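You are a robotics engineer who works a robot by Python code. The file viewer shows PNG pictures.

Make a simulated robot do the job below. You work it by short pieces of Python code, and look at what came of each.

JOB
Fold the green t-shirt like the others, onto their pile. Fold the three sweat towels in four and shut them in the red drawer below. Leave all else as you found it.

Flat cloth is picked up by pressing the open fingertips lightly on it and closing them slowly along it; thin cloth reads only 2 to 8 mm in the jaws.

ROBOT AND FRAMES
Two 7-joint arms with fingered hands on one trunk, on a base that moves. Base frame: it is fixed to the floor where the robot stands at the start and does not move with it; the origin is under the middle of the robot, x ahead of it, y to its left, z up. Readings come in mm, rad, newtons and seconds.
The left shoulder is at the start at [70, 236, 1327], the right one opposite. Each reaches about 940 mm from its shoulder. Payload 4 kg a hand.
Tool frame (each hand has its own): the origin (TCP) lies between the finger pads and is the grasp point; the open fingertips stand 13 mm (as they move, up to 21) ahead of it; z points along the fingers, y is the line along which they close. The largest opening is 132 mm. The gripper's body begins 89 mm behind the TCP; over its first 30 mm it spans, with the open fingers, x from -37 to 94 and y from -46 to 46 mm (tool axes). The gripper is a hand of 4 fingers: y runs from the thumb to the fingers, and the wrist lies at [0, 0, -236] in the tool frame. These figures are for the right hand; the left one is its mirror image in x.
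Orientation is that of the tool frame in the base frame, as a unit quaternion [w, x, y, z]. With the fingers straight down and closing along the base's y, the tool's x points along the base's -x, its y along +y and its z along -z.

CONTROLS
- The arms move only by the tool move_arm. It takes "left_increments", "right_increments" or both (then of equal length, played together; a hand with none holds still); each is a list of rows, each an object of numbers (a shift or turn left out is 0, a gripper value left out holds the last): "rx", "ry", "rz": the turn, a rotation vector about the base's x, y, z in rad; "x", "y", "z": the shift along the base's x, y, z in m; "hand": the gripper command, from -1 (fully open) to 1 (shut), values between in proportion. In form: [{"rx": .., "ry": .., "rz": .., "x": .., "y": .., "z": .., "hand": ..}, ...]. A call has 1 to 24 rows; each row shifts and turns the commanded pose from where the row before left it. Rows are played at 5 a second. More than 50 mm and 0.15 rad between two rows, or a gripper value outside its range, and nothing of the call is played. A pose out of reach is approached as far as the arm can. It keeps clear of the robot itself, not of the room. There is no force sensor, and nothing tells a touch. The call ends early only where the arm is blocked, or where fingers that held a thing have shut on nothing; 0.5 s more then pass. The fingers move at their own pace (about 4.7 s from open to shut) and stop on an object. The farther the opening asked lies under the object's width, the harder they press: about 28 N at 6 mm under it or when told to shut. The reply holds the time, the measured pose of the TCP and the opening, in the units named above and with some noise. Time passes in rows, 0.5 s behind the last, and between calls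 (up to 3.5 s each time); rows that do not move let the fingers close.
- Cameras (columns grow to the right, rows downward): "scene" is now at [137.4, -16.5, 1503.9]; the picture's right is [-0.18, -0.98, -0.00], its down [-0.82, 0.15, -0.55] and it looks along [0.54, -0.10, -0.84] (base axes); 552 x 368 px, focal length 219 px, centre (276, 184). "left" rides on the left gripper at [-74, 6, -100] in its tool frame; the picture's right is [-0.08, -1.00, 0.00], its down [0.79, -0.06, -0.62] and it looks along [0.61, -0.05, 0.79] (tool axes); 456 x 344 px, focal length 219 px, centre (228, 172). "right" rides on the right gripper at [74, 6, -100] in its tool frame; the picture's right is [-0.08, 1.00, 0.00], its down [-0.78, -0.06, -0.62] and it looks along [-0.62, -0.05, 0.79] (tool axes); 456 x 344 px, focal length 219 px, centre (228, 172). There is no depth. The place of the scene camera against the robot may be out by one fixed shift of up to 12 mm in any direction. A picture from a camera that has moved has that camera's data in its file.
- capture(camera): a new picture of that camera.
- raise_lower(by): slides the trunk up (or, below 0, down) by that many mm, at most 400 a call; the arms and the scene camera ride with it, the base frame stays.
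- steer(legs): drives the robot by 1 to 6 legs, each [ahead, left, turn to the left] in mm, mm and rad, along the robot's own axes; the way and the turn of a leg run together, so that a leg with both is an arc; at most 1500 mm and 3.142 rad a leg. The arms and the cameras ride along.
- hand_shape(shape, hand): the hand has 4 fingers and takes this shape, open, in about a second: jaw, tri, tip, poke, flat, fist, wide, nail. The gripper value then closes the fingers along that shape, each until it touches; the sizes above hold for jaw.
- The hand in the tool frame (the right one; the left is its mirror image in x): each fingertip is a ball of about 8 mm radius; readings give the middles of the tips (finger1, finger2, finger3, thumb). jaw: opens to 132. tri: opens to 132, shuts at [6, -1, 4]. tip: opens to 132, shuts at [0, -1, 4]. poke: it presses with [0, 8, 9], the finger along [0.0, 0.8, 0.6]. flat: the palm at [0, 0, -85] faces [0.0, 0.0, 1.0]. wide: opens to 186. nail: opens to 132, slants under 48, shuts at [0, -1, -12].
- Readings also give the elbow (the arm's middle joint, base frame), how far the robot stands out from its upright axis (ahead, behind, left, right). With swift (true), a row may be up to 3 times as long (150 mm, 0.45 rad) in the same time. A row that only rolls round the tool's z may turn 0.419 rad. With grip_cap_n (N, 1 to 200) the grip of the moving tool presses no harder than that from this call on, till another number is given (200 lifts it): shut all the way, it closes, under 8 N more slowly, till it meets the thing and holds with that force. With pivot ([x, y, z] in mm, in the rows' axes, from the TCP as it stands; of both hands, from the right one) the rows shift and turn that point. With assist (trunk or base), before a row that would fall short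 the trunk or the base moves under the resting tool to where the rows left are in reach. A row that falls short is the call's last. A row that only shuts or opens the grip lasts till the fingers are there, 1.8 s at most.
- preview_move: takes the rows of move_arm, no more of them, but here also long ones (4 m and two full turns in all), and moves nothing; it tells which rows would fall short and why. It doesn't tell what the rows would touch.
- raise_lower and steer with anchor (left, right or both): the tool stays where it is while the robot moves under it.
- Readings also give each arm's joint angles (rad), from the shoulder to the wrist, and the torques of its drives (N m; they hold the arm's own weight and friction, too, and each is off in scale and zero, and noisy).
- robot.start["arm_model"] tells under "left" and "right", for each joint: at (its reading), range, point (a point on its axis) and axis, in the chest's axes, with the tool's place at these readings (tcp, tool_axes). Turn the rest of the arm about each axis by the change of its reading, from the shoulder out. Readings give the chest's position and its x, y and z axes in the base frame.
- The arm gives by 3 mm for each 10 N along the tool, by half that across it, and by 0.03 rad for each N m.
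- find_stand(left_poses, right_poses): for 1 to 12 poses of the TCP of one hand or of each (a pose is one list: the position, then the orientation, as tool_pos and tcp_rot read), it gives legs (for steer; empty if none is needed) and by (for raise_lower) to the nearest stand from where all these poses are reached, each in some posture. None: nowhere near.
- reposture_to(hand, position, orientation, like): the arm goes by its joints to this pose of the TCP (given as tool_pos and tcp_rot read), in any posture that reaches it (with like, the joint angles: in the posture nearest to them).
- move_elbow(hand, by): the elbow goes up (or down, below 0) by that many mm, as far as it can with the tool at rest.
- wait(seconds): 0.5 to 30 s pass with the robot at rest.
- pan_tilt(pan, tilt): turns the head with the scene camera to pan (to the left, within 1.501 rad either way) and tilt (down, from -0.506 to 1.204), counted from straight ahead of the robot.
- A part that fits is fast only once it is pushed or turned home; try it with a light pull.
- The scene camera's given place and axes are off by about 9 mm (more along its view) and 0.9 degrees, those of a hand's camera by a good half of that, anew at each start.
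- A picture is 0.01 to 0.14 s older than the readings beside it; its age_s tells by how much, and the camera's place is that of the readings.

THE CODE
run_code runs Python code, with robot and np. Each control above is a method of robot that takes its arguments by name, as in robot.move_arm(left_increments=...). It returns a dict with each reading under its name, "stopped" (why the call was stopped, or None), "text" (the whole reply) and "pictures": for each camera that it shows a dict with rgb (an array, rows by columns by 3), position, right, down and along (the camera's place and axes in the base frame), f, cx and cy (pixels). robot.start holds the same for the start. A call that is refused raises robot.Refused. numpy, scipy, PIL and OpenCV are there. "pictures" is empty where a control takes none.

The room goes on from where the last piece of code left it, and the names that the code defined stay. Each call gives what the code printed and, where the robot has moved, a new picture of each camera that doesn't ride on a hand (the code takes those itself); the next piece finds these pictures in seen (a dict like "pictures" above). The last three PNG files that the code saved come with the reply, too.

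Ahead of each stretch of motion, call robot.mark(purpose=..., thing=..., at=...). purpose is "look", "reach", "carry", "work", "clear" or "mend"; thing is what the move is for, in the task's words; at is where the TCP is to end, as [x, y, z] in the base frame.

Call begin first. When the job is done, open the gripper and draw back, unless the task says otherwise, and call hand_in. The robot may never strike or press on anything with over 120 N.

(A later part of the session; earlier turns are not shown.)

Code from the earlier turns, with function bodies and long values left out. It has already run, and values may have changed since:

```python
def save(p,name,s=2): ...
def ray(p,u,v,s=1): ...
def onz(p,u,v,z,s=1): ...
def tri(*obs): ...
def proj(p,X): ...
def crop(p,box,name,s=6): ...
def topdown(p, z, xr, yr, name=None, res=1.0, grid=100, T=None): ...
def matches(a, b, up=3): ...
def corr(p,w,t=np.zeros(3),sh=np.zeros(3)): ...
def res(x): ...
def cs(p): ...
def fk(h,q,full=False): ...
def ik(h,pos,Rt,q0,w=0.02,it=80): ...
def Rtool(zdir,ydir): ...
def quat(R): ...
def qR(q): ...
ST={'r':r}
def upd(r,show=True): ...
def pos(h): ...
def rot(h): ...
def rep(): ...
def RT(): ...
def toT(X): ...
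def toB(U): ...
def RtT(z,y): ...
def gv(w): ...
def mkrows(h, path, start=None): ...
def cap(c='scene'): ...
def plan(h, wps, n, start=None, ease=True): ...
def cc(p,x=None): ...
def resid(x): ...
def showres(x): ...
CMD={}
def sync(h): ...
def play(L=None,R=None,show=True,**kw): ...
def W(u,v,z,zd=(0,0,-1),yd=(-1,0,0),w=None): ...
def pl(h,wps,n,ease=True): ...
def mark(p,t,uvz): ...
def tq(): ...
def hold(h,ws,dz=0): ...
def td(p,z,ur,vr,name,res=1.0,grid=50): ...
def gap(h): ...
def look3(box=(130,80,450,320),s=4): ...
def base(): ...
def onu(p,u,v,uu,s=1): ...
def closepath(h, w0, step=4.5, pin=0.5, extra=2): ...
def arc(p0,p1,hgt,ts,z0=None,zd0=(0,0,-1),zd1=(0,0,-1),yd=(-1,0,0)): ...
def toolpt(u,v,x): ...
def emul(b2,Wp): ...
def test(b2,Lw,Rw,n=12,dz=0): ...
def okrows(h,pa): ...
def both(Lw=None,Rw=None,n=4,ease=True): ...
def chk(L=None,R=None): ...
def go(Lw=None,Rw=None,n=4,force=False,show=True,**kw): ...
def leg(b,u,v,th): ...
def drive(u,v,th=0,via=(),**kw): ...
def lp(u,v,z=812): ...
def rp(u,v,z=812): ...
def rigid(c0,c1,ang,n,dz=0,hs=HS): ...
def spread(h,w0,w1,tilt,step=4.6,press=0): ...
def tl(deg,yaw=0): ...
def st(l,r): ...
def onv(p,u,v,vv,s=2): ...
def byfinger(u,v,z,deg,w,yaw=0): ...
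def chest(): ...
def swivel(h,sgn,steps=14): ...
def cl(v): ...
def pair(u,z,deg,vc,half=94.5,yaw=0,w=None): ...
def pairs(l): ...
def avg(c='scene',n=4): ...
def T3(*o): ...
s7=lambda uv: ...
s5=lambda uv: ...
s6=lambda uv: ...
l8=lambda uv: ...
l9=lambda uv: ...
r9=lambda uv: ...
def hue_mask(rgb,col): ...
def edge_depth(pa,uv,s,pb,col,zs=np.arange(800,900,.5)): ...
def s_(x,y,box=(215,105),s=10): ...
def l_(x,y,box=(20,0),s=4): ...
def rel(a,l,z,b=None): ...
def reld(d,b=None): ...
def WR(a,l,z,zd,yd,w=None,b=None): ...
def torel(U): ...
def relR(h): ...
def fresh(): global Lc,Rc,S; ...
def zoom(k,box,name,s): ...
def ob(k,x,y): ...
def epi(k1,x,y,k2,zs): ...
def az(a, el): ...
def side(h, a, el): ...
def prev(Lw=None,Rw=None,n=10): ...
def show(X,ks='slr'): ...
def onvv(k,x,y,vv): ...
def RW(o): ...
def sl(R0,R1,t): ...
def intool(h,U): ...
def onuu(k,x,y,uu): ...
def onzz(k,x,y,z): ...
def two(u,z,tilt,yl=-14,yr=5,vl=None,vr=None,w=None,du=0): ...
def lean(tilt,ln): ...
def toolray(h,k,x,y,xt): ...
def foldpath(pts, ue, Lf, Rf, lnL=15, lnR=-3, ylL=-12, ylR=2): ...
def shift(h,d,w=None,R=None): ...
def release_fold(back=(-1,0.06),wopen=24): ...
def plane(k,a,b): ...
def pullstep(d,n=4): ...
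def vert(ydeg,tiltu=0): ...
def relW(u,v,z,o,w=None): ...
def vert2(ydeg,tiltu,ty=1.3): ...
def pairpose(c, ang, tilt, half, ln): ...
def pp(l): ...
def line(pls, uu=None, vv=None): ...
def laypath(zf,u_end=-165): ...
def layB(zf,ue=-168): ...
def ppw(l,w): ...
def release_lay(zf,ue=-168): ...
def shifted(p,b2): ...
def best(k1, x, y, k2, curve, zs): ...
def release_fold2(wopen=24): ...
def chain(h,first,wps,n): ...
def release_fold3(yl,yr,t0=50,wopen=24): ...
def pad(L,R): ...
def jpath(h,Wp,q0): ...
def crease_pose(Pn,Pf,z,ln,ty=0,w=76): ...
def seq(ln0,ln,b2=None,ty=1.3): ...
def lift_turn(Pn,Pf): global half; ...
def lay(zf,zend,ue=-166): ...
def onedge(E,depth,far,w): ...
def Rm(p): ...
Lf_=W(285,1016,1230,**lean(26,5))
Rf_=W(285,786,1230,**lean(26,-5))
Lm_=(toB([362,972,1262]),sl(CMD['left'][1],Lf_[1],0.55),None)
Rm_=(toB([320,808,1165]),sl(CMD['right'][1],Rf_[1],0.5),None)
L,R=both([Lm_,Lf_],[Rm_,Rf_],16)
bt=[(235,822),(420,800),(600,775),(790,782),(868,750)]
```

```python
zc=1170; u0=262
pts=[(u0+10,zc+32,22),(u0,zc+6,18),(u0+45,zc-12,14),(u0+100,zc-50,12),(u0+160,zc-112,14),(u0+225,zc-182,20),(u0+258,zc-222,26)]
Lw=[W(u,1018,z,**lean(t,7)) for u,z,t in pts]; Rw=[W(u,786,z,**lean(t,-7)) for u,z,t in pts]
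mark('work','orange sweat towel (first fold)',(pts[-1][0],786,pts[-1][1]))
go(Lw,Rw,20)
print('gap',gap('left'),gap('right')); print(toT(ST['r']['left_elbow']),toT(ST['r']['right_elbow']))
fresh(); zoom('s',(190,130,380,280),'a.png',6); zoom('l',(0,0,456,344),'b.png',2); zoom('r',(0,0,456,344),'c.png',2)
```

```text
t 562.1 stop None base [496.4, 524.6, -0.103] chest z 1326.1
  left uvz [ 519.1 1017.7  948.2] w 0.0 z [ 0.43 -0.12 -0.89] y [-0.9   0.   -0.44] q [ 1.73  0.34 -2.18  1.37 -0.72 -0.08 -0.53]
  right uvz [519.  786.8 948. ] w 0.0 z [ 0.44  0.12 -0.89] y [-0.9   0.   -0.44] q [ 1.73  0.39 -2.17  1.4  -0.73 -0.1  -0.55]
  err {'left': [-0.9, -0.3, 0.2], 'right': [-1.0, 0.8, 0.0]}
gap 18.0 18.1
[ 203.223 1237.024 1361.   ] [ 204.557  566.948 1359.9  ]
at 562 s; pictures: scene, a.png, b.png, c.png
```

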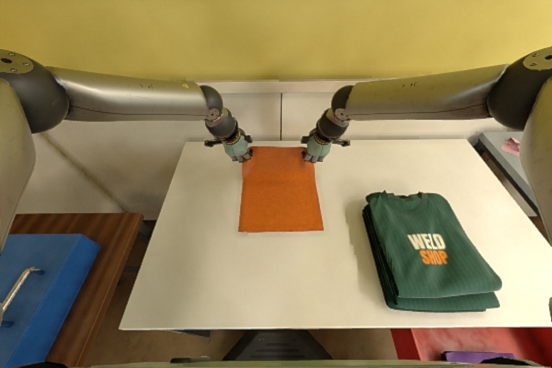

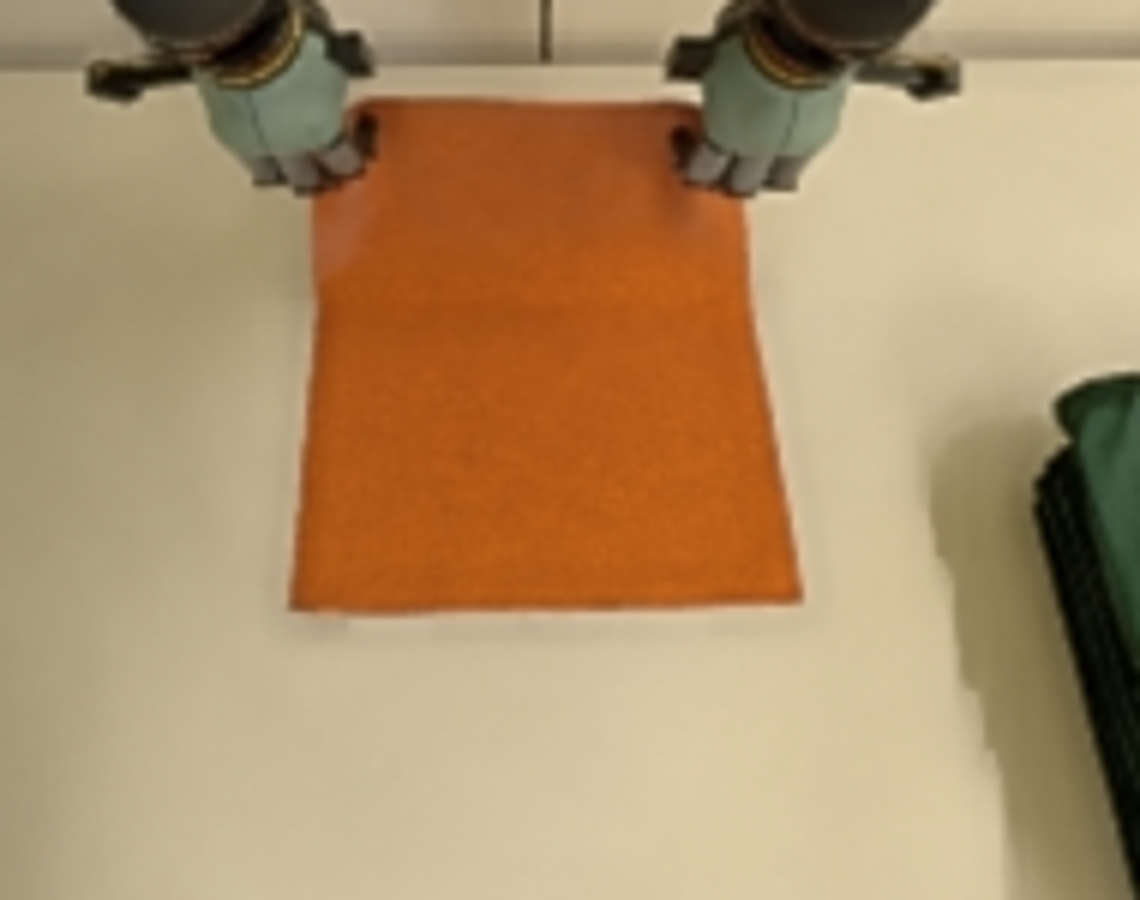

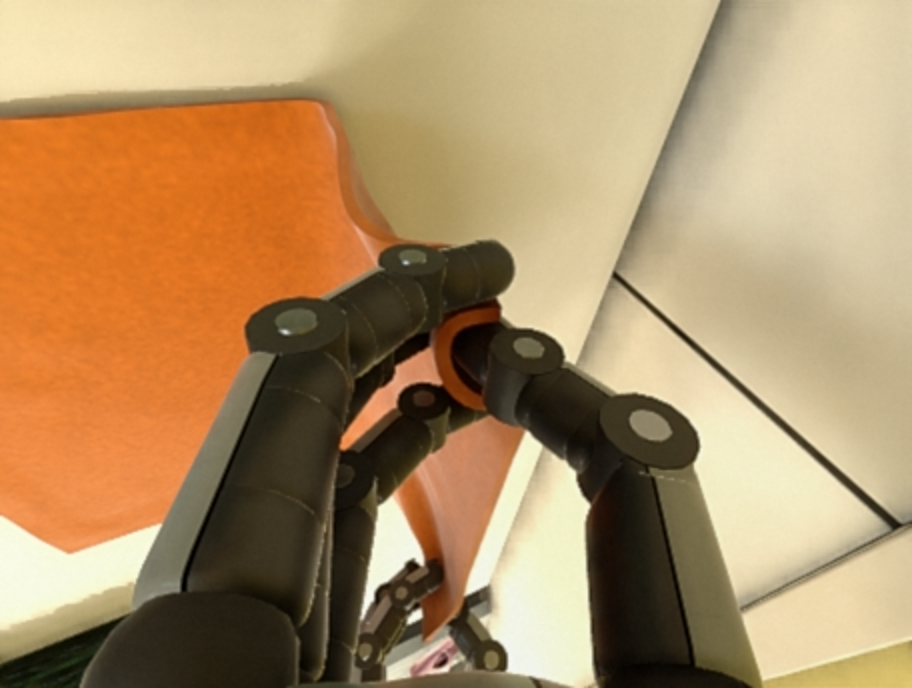

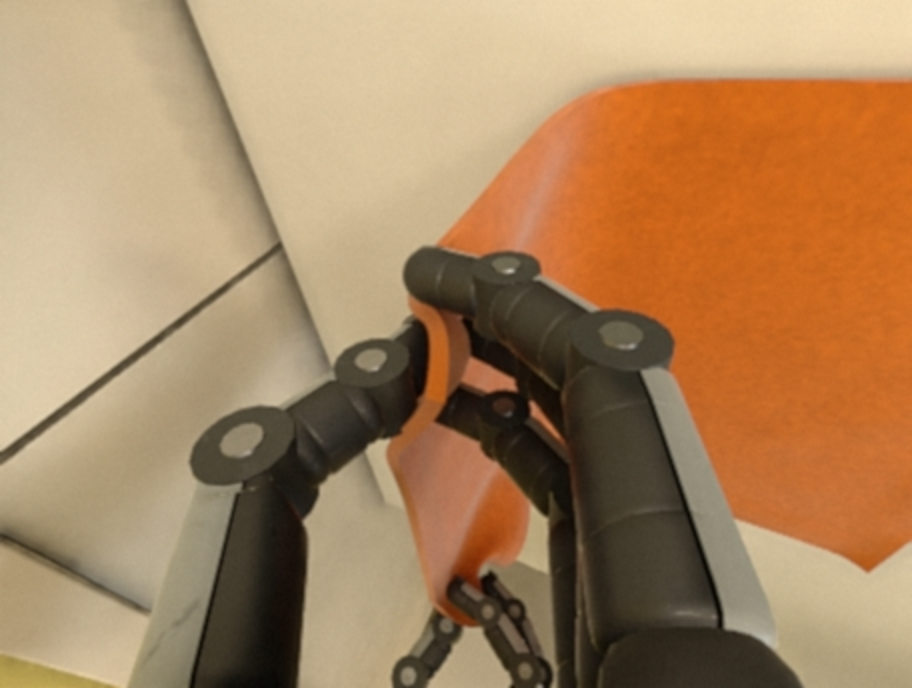

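```python
print('NL',onzz('s',290,610,808),onzz('r',868,572,808),T3(ob('s',290,610),ob('r',868,572)))
print('NR',onzz('s',803,602,808),onzz('l',70,552,808),T3(ob('s',803,602),ob('l',70,552)))
print('left edge',onzz('s',318,310,808),onzz('l',0,118,808),onzz('l',300,98,808))
print('right edge',onzz('s',752,310,808),onzz('r',910,78,808),onzz('r',650,80,808))
```

```text
NL [ 281. 1041.  808.] [ 273. 1057.  808.] (array([ 279., 1041.,  815.]), [2.1, 2.1])
NR [284. 745. 808.] [283. 737. 808.] (array([285., 744., 810.]), [1.9, 1.9])
left edge [ 500. 1045.  808.] [ 399. 1038.  808.] [ 504. 1039.  808.]
right edge [498. 751. 808.] [410. 747. 808.] [492. 751. 808.]
at 562 s; pictures: none, as the robot has not moved
```

```python
ue=282; Lf=(280+20,1010); Rf=(284+27,777)
Lw,Rw=foldpath([(203,155,31),(155,153,38),(108,130,44),(65,92,48),(36,57,50),(23.5,36,50)],ue,Lf,Rf,7,-7,ylL=-13,ylR=0)
mark('work','orange sweat towel (first fold)',(*Rf,841))
go(Lw,Rw,15)
print('gap',gap('left'),gap('right')); print(toT(ST['r']['left_elbow']),toT(ST['r']['right_elbow']))
fresh(); zoom('s',(190,150,380,290),'a.png',6); zoom('l',(0,0,456,344),'b.png',2); zoom('r',(0,0,456,344),'c.png',2)
```

```text
t 565.9 stop None base [496.4, 524.6, -0.103] chest z 1326.5
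  left uvz [ 299.1 1009.4  842.1] w 0.0 z [ 0.75 -0.17 -0.64] y [-0.63  0.14 -0.77] q [ 1.31  0.56 -2.48  2.02  0.56 -1.13 -1.52]
  right uvz [310.2 777.9 841.6] w 0.0 z [ 0.77  0.   -0.64] y [-0.64  0.   -0.77] q [ 1.46  0.39 -2.46  2.01 -0.4  -1.31 -0.36]
  err {'left': [-0.9, -0.6, 1.1], 'right': [-0.8, 0.9, 0.6]}
gap 18.0 18.1
[ 156.706 1311.329 1225.1  ] [ 197.944  561.281 1267.   ]
at 566 s; pictures: scene, a.png, b.png, c.png
```

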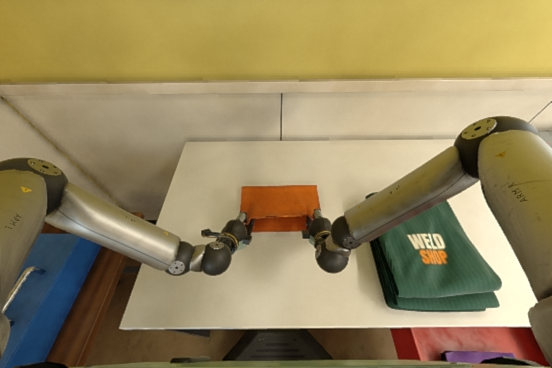

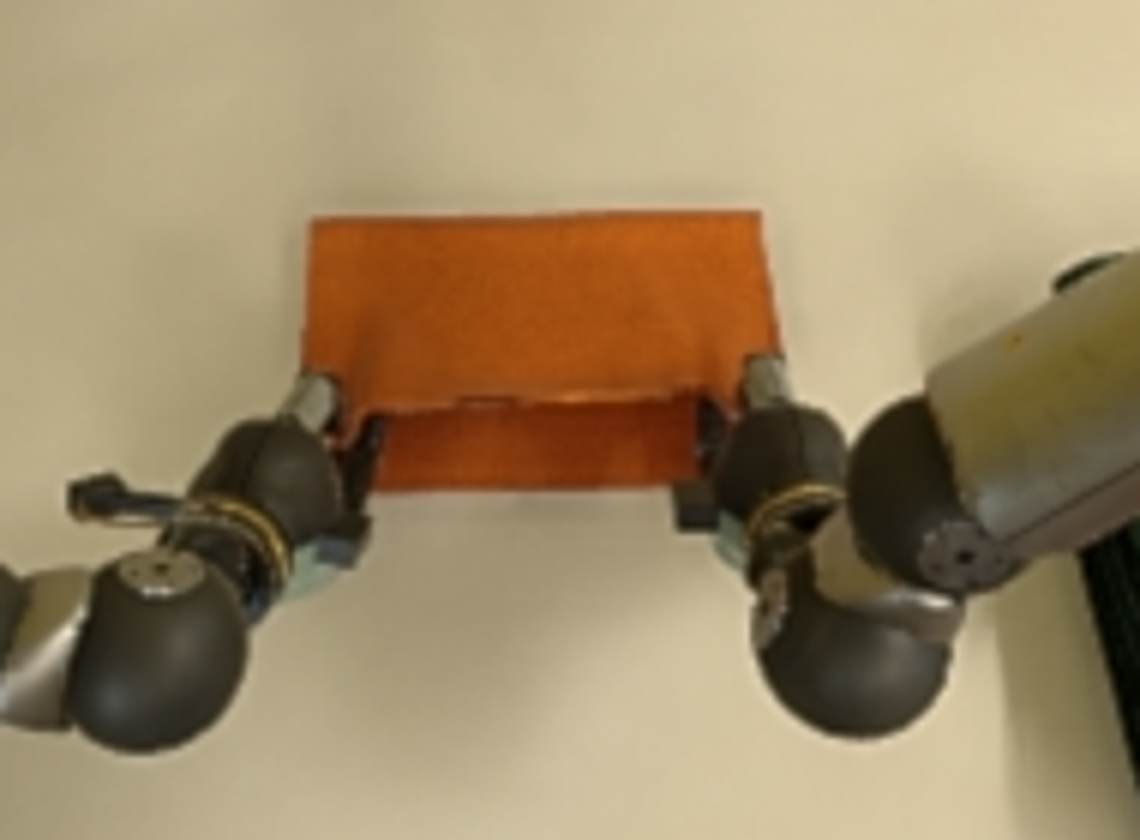

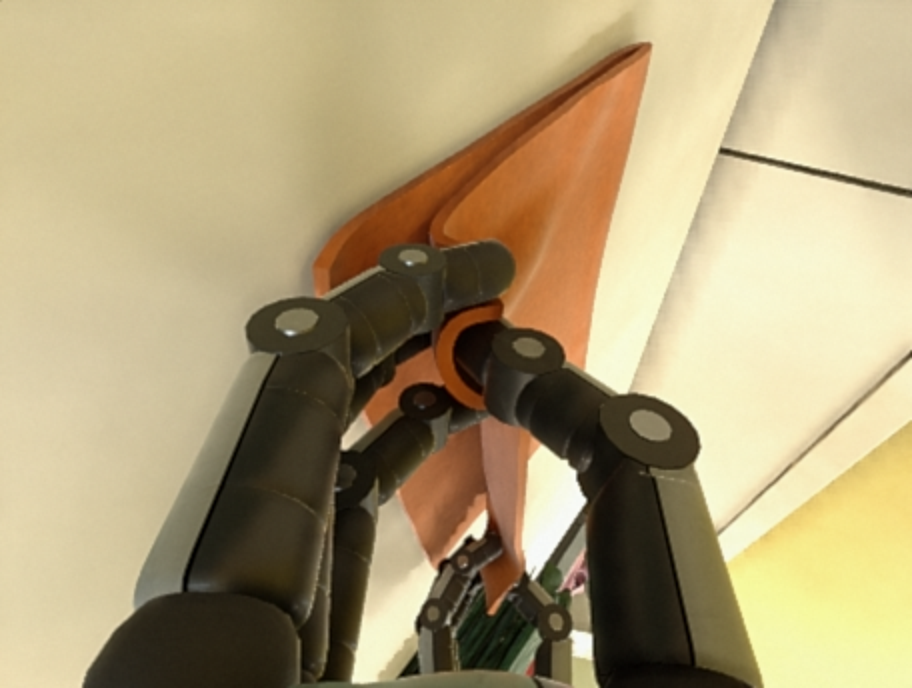

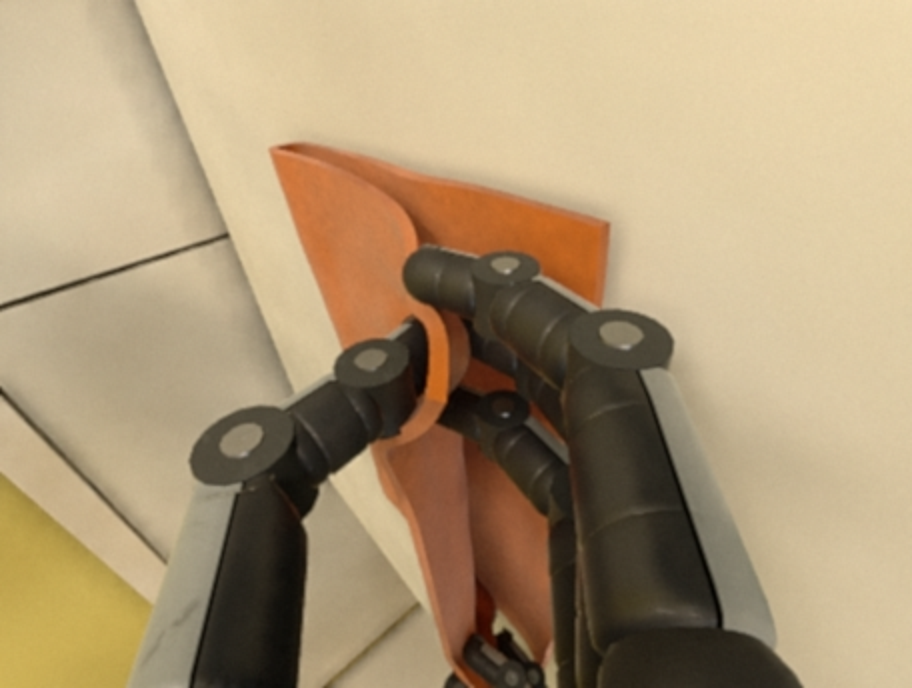

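```python
print('crease',T3(ob('s',313,218),ob('l',648,45)),T3(ob('s',762,212),ob('r',272,150)))
print('near',onzz('s',400,490,808),onzz('s',660,486,808),onzz('l',315,262,810),onzz('r',608,224,808))
L,R=release_fold()
print(chk(L,R))
```

```text
crease (array([ 470., 1042.,  814.]), [3.4, 3.4]) (array([470., 749., 820.]), [0.6, 0.6])
near [280. 978. 808.] [282. 828. 808.] [ 279. 1035.  810.] [285. 741. 808.]
True
at 566 s; pictures: scene
```

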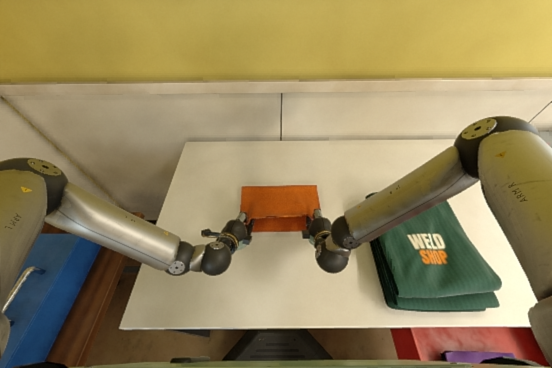

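```python
mark('clear','orange sweat towel',toT(R[-1][0]))
play(L,R)
print(toT(ST['r']['left_elbow']),toT(ST['r']['right_elbow']))
fresh(); zoom('s',(190,150,380,290),'a.png',6); zoom('l',(0,0,456,344),'b.png',2); zoom('r',(0,0,456,344),'c.png',2)
```

```text
t 569.0 stop None base [496.4, 524.6, -0.103] chest z 1326.0
  left uvz [ 211.8 1024.6  916.3] w 22.1 z [ 0.75 -0.18 -0.64] y [-0.63  0.14 -0.77] q [ 0.66  0.77 -1.98  2.37  1.46 -1.04 -2.93]
  right uvz [222.8 774.3 915.7] w 23.8 z [ 0.77  0.   -0.64] y [-0.64 -0.   -0.77] q [ 1.28  0.68 -2.19  2.37 -0.43 -1.6  -0.67]
  err {'left': [-0.2, 0.5, 0.3], 'right': [-0.2, 0.9, -0.3]}
[  23.165 1363.859 1104.9  ] [ 143.177  474.883 1228.   ]
at 569 s; pictures: scene, a.png, b.png, c.png
```

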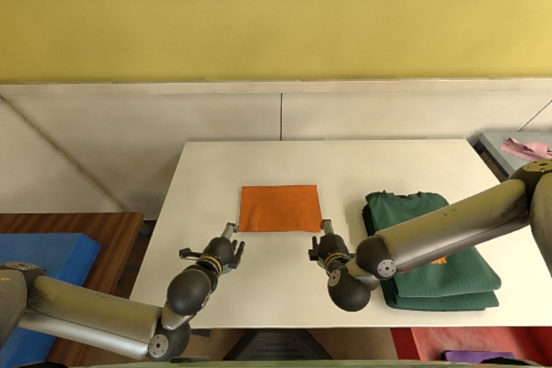

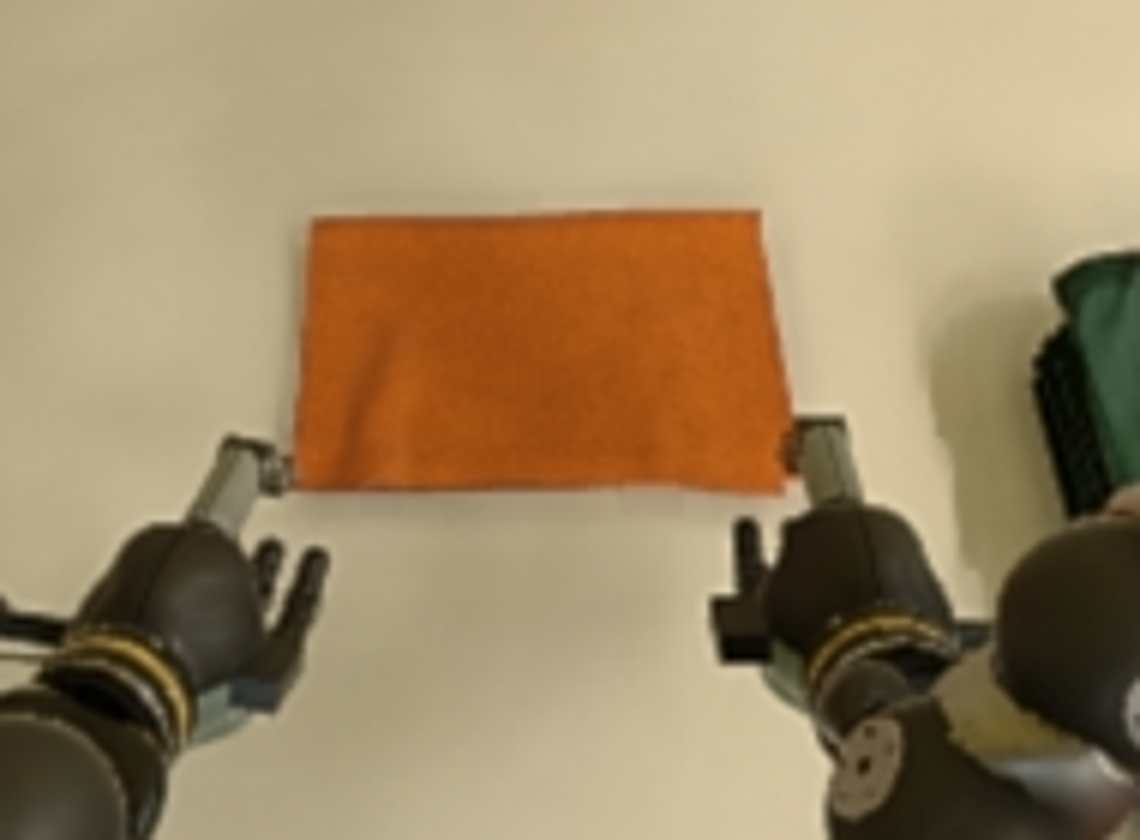

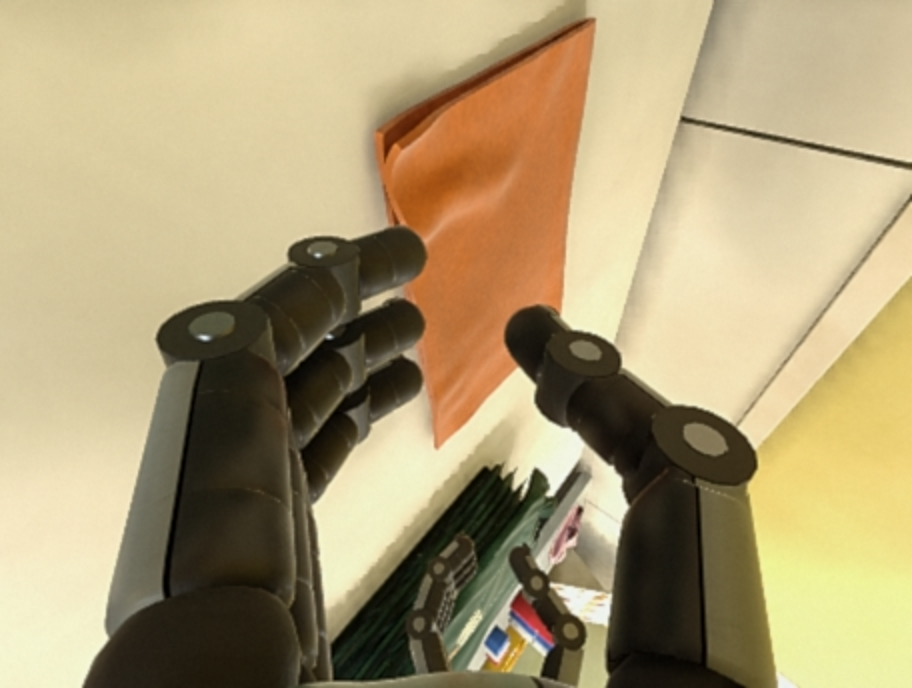

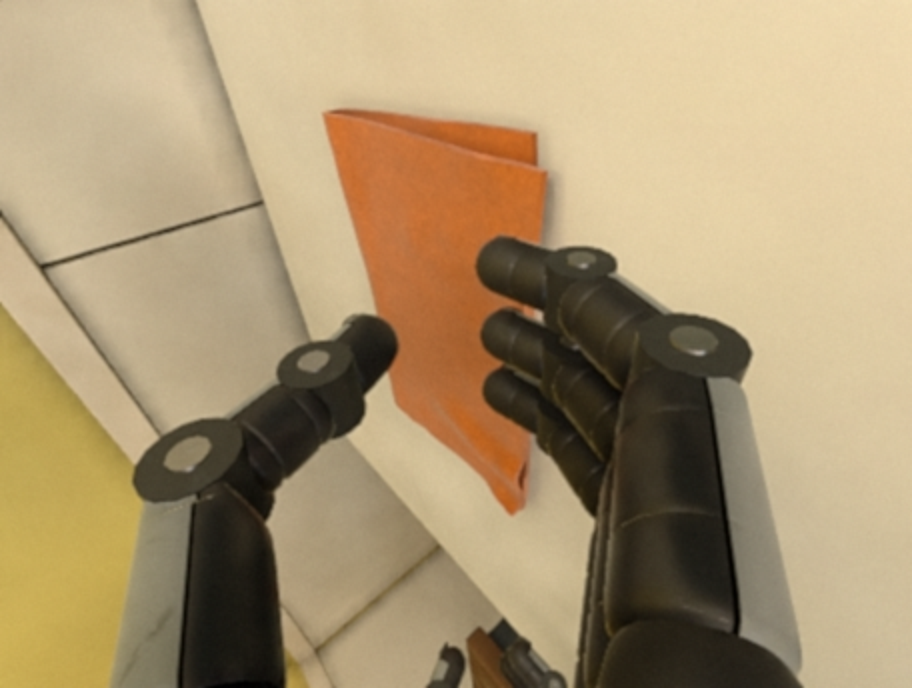

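```python
Pn,Pf=np.array([309,894.5]),np.array([443,895.5]); b2=(-150,855,0.078)
def paths(b2=None):
    a1=crease_pose(Pn+(0,25),Pf+(3,-20),900,6); a2=crease_pose(Pn,Pf,852,6); a3=crease_pose(Pn,Pf,830,4.5,1.3)
    Lw=[W(335,1040,955,w=40,**tl(45,-6)),W(360,1030,975,w=60,**tl(26,8)),W(330,970,950,w=76,**tl(10,55)),a1[0],a2[0],a3[0]]
    Rw=[W(345,760,950,w=40,**tl(42,8)),W(410,780,970,w=60,**tl(24,28)),W(445,830,950,w=76,**tl(9,62)),a1[1],a2[1],a3[1]]
    if b2 is not None: Lw=[emul(b2,x) for x in Lw]; Rw=[emul(b2,x) for x in Rw]
    return Lw,Rw
r=prev(*paths(b2),20)
```

```text
20 ["right hand would fall short: row 7, 8, 9, 10, 11, 12, 13, 14, 15, 16, 17, 18, 19 (row 7: the arm would meet the robot's body; short by 14.0 mm and 0.122 rad; another posture of the arm reaches the last pose; with assist the robot looks for a place from which the rows are in reach)"]
at 569 s; pictures: scene
```

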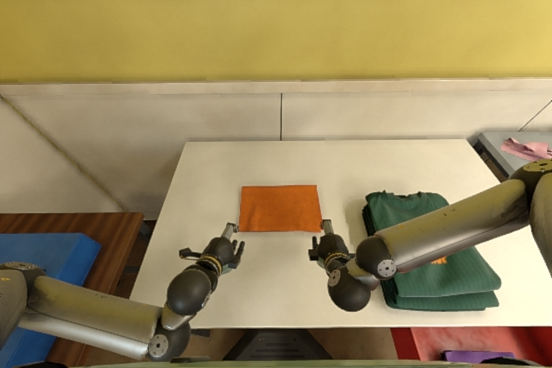

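```python
def paths(b2=None,k=0):
    a1=crease_pose(Pn+(0,25),Pf+(3,-20),900,6); a2=crease_pose(Pn,Pf,852,6); a3=crease_pose(Pn,Pf,830,4.5,1.3)
    Lw=[W(335,1040,955,w=40,**tl(45,-6)),W(360,1030,975,w=60,**tl(26,8)),W(330,970,950,w=76,**tl(10,55)),a1[0],a2[0],a3[0]]
    Rw=[[W(340,755,945,w=40,**tl(38,0)),W(400,770,965,w=60,**tl(16,8)),W(440,825,950,w=76,**tl(5,55))],
        [W(330,755,945,w=40,**tl(34,-4)),W(385,770,965,w=60,**tl(8,0)),W(435,825,950,w=76,**lean(3,-4))],
        [W(345,755,945,w=40,**tl(40,2)),W(410,775,965,w=60,**tl(18,14)),W(445,830,950,w=76,**tl(5,58))]][k]+[a1[1],a2[1],a3[1]]
    if b2 is not None: Lw=[emul(b2,x) for x in Lw]; Rw=[emul(b2,x) for x in Rw]
    return Lw,Rw
for k in (0,2): r=prev(*paths(b2,k),20)
```

```text
20 ["right hand would fall short: row 9, 10, 11, 12, 13, 14, 15, 16, 17, 18, 19 (row 9: the arm would meet the robot's body; short by 10.0 mm and 0.14 rad; another posture of the arm reaches the last pose; with assist the robot looks for a place from which the rows are in reach)"]
20 ["right hand would fall short: row 8, 9, 10, 11, 12, 13, 14, 15, 16, 17, 18, 19 (row 8: the arm would meet the robot's body; short by 7.0 mm and 0.087 rad; another posture of the arm reaches the last pose; with assist the robot looks for a place from which the rows are in reach)"]
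at 569 s; pictures: scene
```

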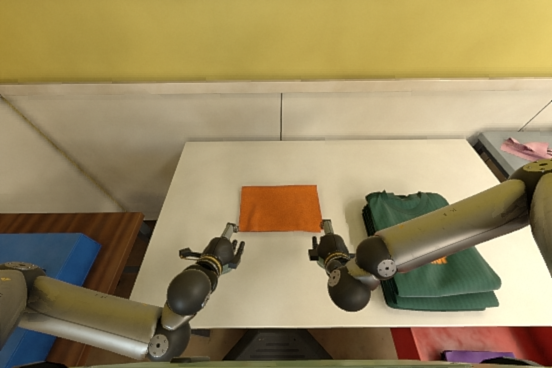

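```python
Lw,Rw=paths(b2,0)
print('left only'); r=prev(Lw,None,20)
print('right only'); r=prev(None,Rw,20)
Lw,Rw=paths(b2,1)
print('k1'); r=prev(Lw,Rw,20)
c,C=chest(); q=np.array(ST['r']['right_joint angles'])
for p_,R_,_ in pl('right',paths(b2,0)[1],20):
    q,e1,e2,el=ik('right',C.T@(p_-c),C.T@R_,q); print(q.round(2),e1,e2)
```

```text
left only
20 ['every row is in reach']
right only
20 ["right hand would fall short: row 9, 10, 11, 12, 13, 14, 15, 16, 17, 18, 19 (row 9: the arm would meet the robot's body; short by 10.0 mm and 0.14 rad; another posture of the arm reaches the last pose; with assist the robot looks for a place from which the rows are in reach)"]
k1
25 ['right hand would fall short: row 8, 9, 10, 11, 12, 13, 14, 15, 16, 17, 18, 19, 20, 21, 22, 23, 24 (row 8: joint 6 at its end (1 is at the shoulder); short by 15.0 mm and 0.105 rad; another posture of the arm reaches the last pose; with assist the robot looks for a place from which the rows are in reach)']
[ 0.85  0.85 -1.57  2.36 -0.64 -1.52 -0.91] 0.0 0.0
[ 0.32  0.77 -0.94  2.34 -0.43 -1.51 -1.54] 0.0 0.0
[ 0.04  0.42 -0.49  2.29 -0.51 -1.59 -1.94] 0.0 0.0
[ 0.01  0.14 -0.28  2.23 -0.52 -1.69 -2.29] 0.0 0.0
[ 0.08 -0.   -0.22  2.14 -0.38 -1.8  -2.57] 0.0 0.0
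[ 0.18 -0.08 -0.18  2.04 -0.29 -1.91 -2.74] 0.0 0.0
[ 0.25 -0.14 -0.12  1.95 -0.3  -1.97 -2.86] 0.0 0.0
[ 0.29 -0.2  -0.06  1.89 -0.38 -1.99 -2.97] 0.0 0.0
[ 0.34 -0.3   0.07  1.82 -0.6  -1.99 -2.98] 8.1 0.036
[ 0.41 -0.38  0.18  1.73 -0.8  -1.99 -2.98] 17.2 0.082
[ 0.47 -0.38  0.26  1.65 -0.92 -1.99 -2.98] 28.0 0.13
[ 0.53 -0.38  0.34  1.56 -1.04 -1.99 -2.98] 46.3 0.191
[ 0.6  -0.38  0.42  1.45 -1.14 -1.99 -2.98] 60.0 0.248
[ 0.67 -0.38  0.44  1.27 -1.22 -1.99 -2.98] 50.0 0.229
[ 0.73 -0.38  0.4   1.04 -1.28 -1.99 -2.98] 22.5 0.147
[ 0.78 -0.38  0.35  0.86 -1.35 -1.99 -2.98] 13.4 0.074
[ 0.82 -0.34  0.25  0.74 -1.4  -1.95 -2.98] 0.0 0.0
[ 0.96 -0.22 -0.1   0.5  -1.45 -1.57 -2.81] 5.9 0.072
[ 1.07 -0.16 -0.6   0.4  -1.45 -1.08 -2.78] 7.1 0.037
[ 1.12 -0.16 -0.93  0.38 -1.42 -0.78 -2.72] 0.0 0.0
at 569 s; pictures: scene
```

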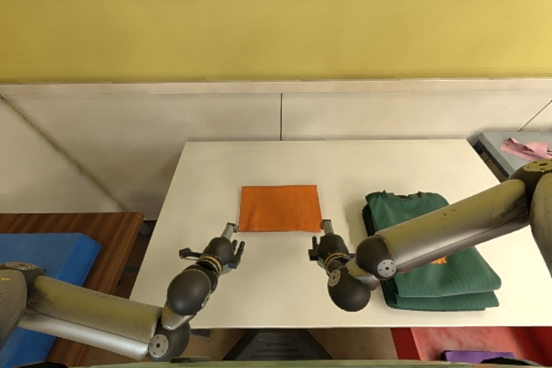

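```python
def jrows(h,Wp,q0,n):
    c,C=chest(); q,e1,e2,el=ik(h,C.T@(Wp[0]-c),C.T@Wp[1],q0); qa=np.array(ST['r'][h+'_joint angles'])
    p0,R0=fk(h,qa); dp=CMD[h][0]-(c+C@p0); out=[]
    for t in np.arange(1,n+1)/n:
        p,R_=fk(h,qa+t*(q-qa)); out.append((c+C@p+dp*(1-t),C@R_,Wp[2]))
    return out
WpR=emul(b2,W(445,850,945,w=76,**tl(6,72)))
q=jpath('right',WpR,[1.7,0.45,-1.9,1.55,-1.15,0.15,-1.65])
JR=jrows('right',WpR,[1.7,0.45,-1.9,1.55,-1.15,0.15,-1.65],6)
tail=paths(b2,0)[1][3:]
r=prev(None,JR+tail,20)
```

```text
q [ 1.69  0.25 -2.02  1.39 -1.07  0.19 -1.58] 0.0 0.0
  tcp [219. 775. 917.] z [ 0.77  0.   -0.64] elbow [ 144.  476. 1229.] wrist [  38.  775. 1069.]
  tcp [264. 808. 887.] z [ 0.7   0.09 -0.71] elbow [ 163.  498. 1245.] wrist [  98.  786. 1054.]
  tcp [305. 828. 868.] z [ 0.61  0.13 -0.78] elbow [ 180.  521. 1264.] wrist [ 162.  797. 1053.]
  tcp [341. 837. 863.] z [ 0.49  0.13 -0.86] elbow [ 194.  544. 1284.] wrist [ 225.  808. 1066.]
  tcp [369. 842. 873.] z [ 0.36  0.1  -0.93] elbow [ 205.  569. 1307.] wrist [ 285.  818. 1093.]
  tcp [387. 848. 901.] z [ 0.2   0.08 -0.98] elbow [ 213.  593. 1331.] wrist [ 339.  828. 1132.]
  tcp [393. 860. 945.] z [ 0.04  0.1  -0.99] elbow [ 216.  619. 1355.] wrist [ 384.  838. 1180.]
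20 ['every row is in reach']
at 569 s; pictures: scene
```

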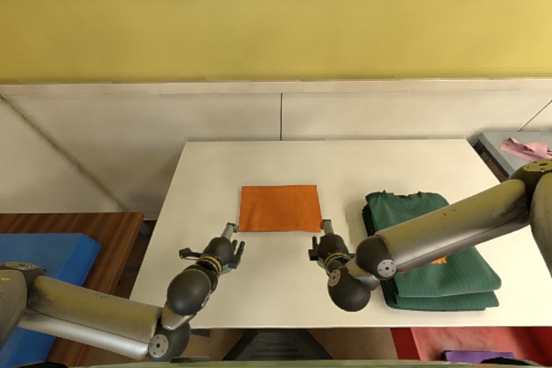

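```python
def full(b2):
    Wp=W(445,850,935,w=76,**tl(6,72)); Wp=emul(b2,Wp) if b2 is not None else Wp
    JR=jrows('right',Wp,[1.7,0.45,-1.9,1.55,-1.15,0.15,-1.65],6)
    JR=[(p+np.array([0,0,dz]),R_,w) for (p,R_,_),dz,w in zip(JR,(14,28,38,38,24,0),(30,40,52,64,76,76))]
    Lw,Rw=paths(b2,0)
    return Lw,JR+Rw[3:]
Lw,Rw=full(b2)
print([toT(x[0]).round(0).tolist() for x in Rw])
r=prev(Lw,Rw,20)
L,R=both(Lw,Rw,20); print([round(float(np.linalg.norm(a[0]-b[0]))) for a,b in zip(L,R)])
```

```text
[[267.0, 806.0, 899.0], [308.0, 826.0, 893.0], [343.0, 836.0, 896.0], [370.0, 841.0, 905.0], [387.0, 847.0, 917.0], [393.0, 860.0, 935.0], [396.0, 886.0, 900.0], [394.0, 906.0, 852.0], [394.0, 906.0, 830.0]]
20 ['every row is in reach']
[255, 261, 265, 261, 253, 243, 232, 221, 210, 201, 192, 183, 172, 159, 146, 140, 136, 134, 134, 134]
at 569 s; pictures: scene
```

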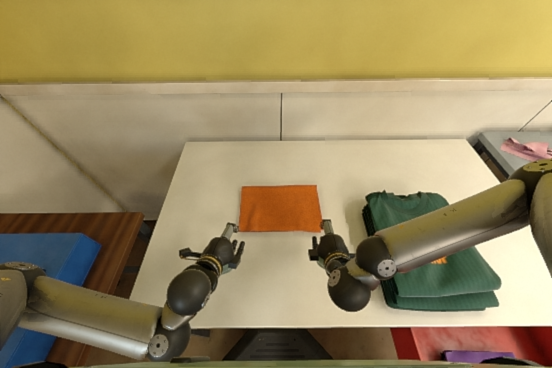

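```python
mark('reach','orange sweat towel, middle line',(376,895,821))
drive(*b2)
fresh(); zoom('s',(190,170,380,310),'a.png',6); zoom('l',(0,0,456,344),'b.png',2); zoom('r',(0,0,456,344),'c.png',2)
```

```text
t 570.6 stop None base [542.5, 464.6, -0.034] chest z 1326.0
  left uvz [ 252.4 1000.7  916.6] w 22.1 z [ 0.76 -0.12 -0.64] y [-0.64  0.1  -0.77] q [ 0.65  0.76 -1.97  2.37  1.48 -1.05 -2.96]
  right uvz [281.  752.  916.3] w 23.8 z [ 0.77  0.06 -0.64] y [-0.64 -0.05 -0.77] q [ 1.28  0.68 -2.19  2.37 -0.43 -1.6  -0.67]
  base uv [-147.84   852.47     0.077]
at 571 s; pictures: scene, a.png, b.png, c.png
```

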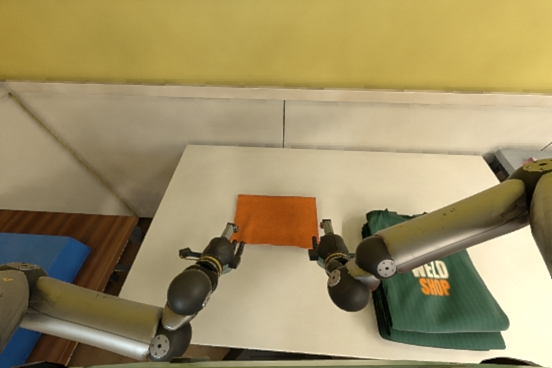

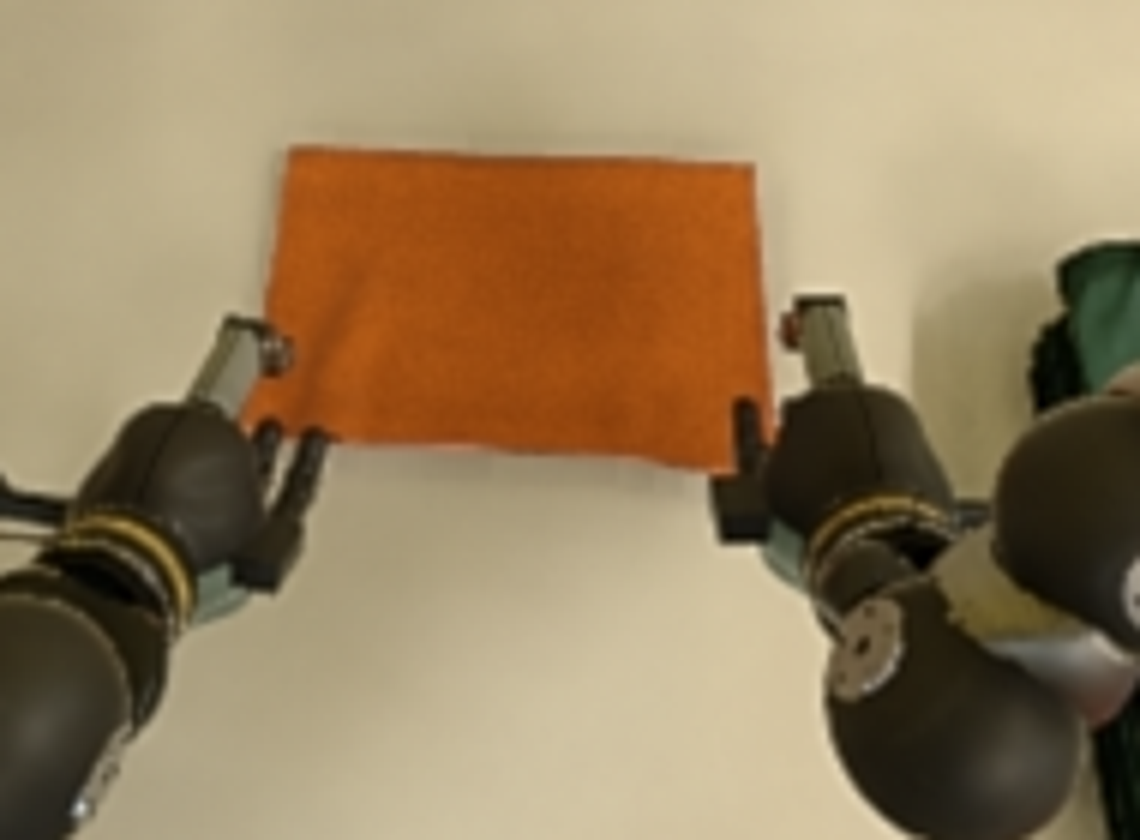

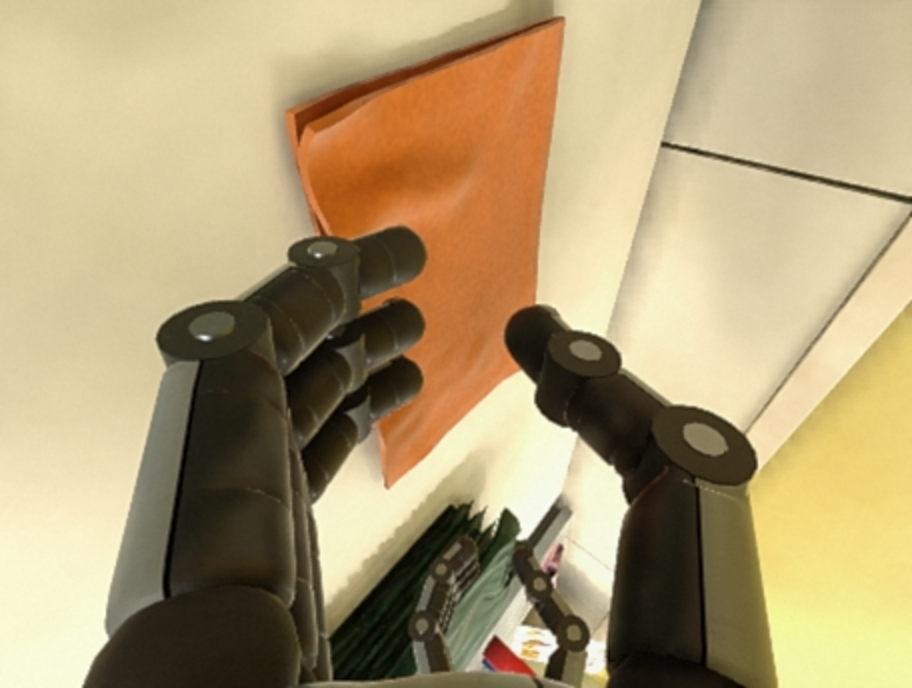

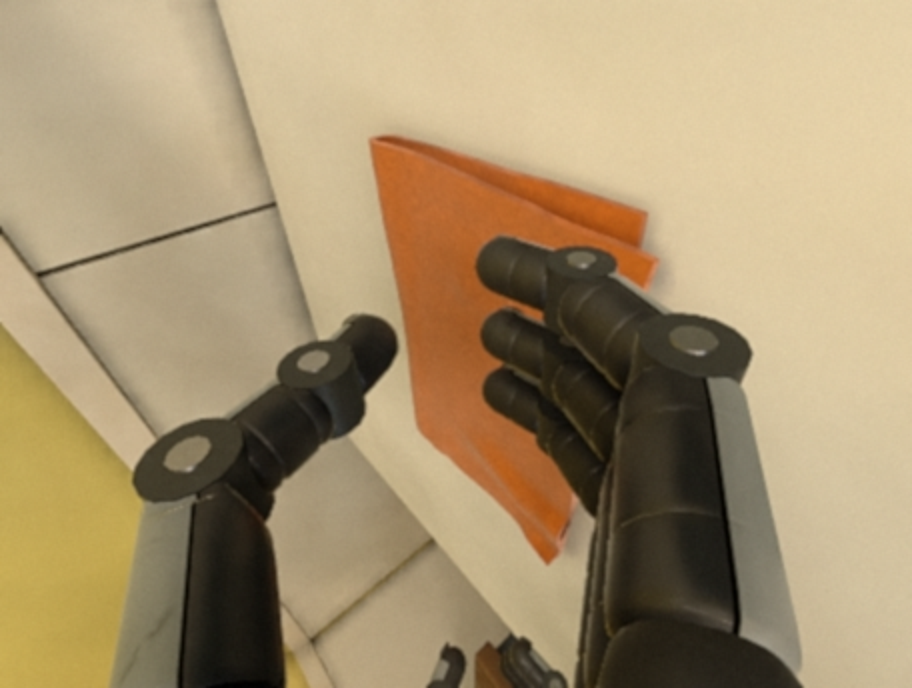

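```python
print('FL',T3(ob('s',290,147),ob('l',563,19),ob('r',416,428)),'FR',T3(ob('s',755,165),ob('r',371,140)))
print('NL low',onzz('l',288,112,808),onzz('r',549,562,808),'NL top',onzz('l',305,128,815),'NR low',onzz('r',647,213,808),'NR top',T3(ob('r',657,260),ob('l',388,488)))
print('near mid',onzz('s',520,450,812))
Pn,Pf=np.array([309,897.]),np.array([443,896.])
Lw,Rw=full(None)
ok=go(Lw,Rw,20); print(ok)
look3((150,80,410,300),4)
```

```text
FL (array([ 465., 1043.,  819.]), [3.8, 4.2, 0.5]) FR (array([470., 751., 821.]), [0.6, 0.6])
NL low [ 278. 1034.  808.] [ 286. 1073.  808.] NL top [ 279. 1030.  815.] NR low [285. 744. 808.] NR top (array([270., 754., 819.]), [0.3, 0.3])
near mid [279. 886. 812.]
t 576.8 stop None base [542.3, 464.8, -0.034] chest z 1326.2
  left uvz [309.9 897.2 830.5] w 76.4 z [ 0.08 -0.02 -1.  ] y [-0.01 -1.    0.02] q [ 1.45  0.18 -2.01  1.65 -1.08 -0.23  1.38]
  right uvz [444.3 895.7 830. ] w 75.9 z [-0.08 -0.02 -1.  ] y [-0.01 -1.    0.02] q [ 1.41 -0.14 -2.09  0.74 -1.17  0.3  -2.1 ]
  err {'left': [0.9, 0.2, 0.5], 'right': [1.3, -0.3, 0.0]}
True
at 577 s; pictures: scene, a.png, b.png
```

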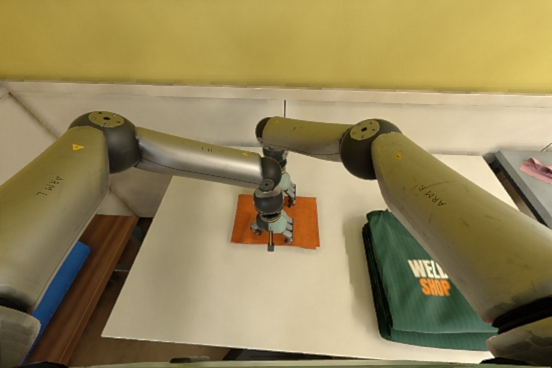

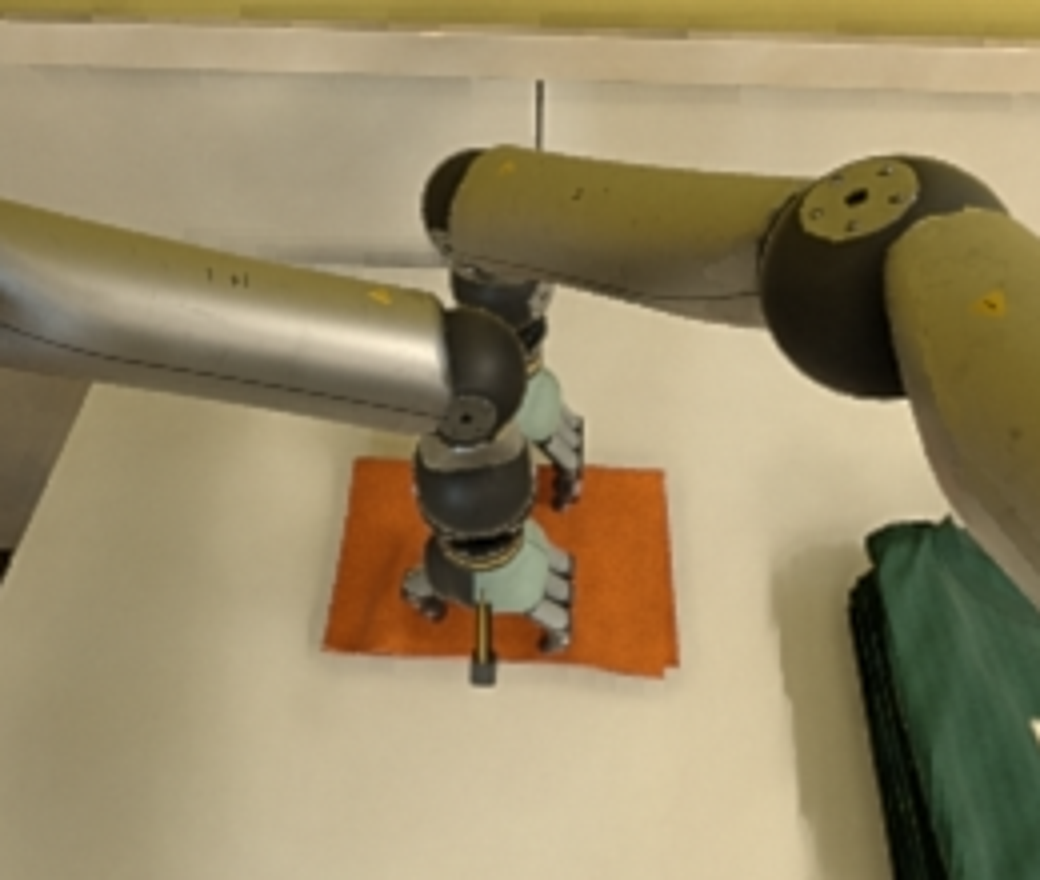

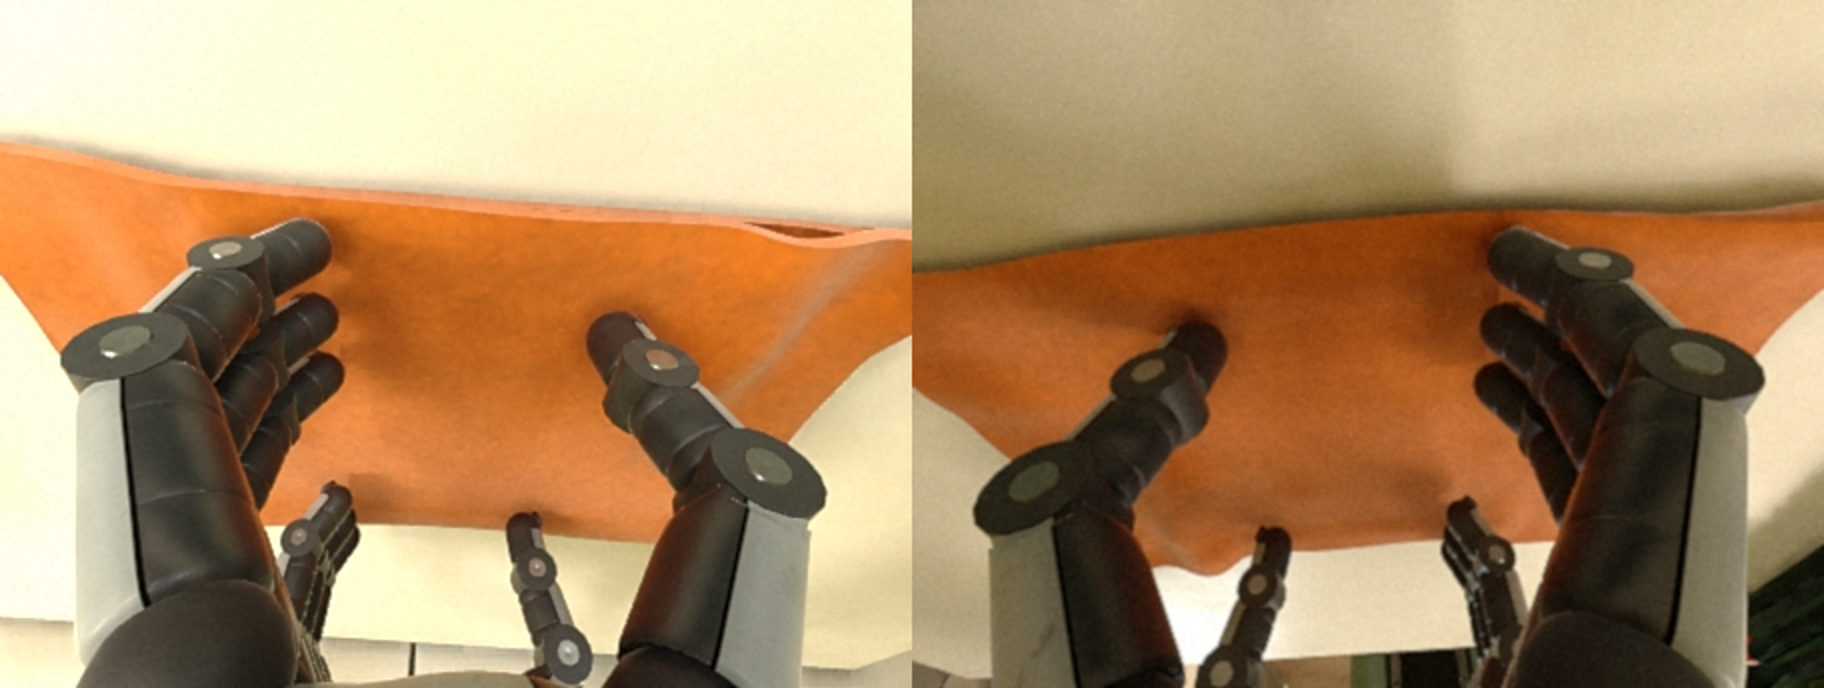

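```python
Pn,Pf=np.array([307,894.]),np.array([442,896.5])
a4=crease_pose(Pn,Pf,819.5,4.5,1.3)
L=pl('left',[a4[0]],3);R=pl('right',[a4[1]],3)
if chk(L,R):
    play(L,R)
    mark('work','orange sweat towel, gather the middle line',(375,895,820))
    ws=[72,67,62,57,52,47,44]
    play(hold('left',ws),hold('right',ws))
look3((150,80,410,300),4)
```

```text
t 577.9 stop None base [542.3, 464.8, -0.034] chest z 1326.2
  left uvz [307.8 894.7 822.8] w 76.2 z [ 0.08 -0.03 -1.  ] y [ 0.01 -1.    0.03] q [ 1.43  0.16 -2.01  1.63 -1.08 -0.24  1.39]
  right uvz [443.2 896.6 823.3] w 75.9 z [-0.08 -0.02 -1.  ] y [ 0.02 -1.    0.02] q [ 1.4  -0.15 -2.11  0.71 -1.15  0.32 -2.13]
  err {'left': [0.8, 0.7, 3.3], 'right': [1.2, 0.1, 3.8]}
t 581.5 stop None base [542.3, 464.8, -0.034] chest z 1326.1
  left uvz [307.4 894.2 823. ] w 46.8 z [ 0.08 -0.03 -1.  ] y [ 0.01 -1.    0.03] q [ 1.43  0.16 -2.01  1.63 -1.08 -0.24  1.39]
  right uvz [443.4 897.  823.6] w 46.8 z [-0.08 -0.02 -1.  ] y [ 0.02 -1.    0.02] q [ 1.4  -0.16 -2.12  0.7  -1.15  0.32 -2.13]
  err {'left': [0.4, 0.2, 3.5], 'right': [1.4, 0.5, 4.1]}
at 582 s; pictures: scene, a.png, b.png
```

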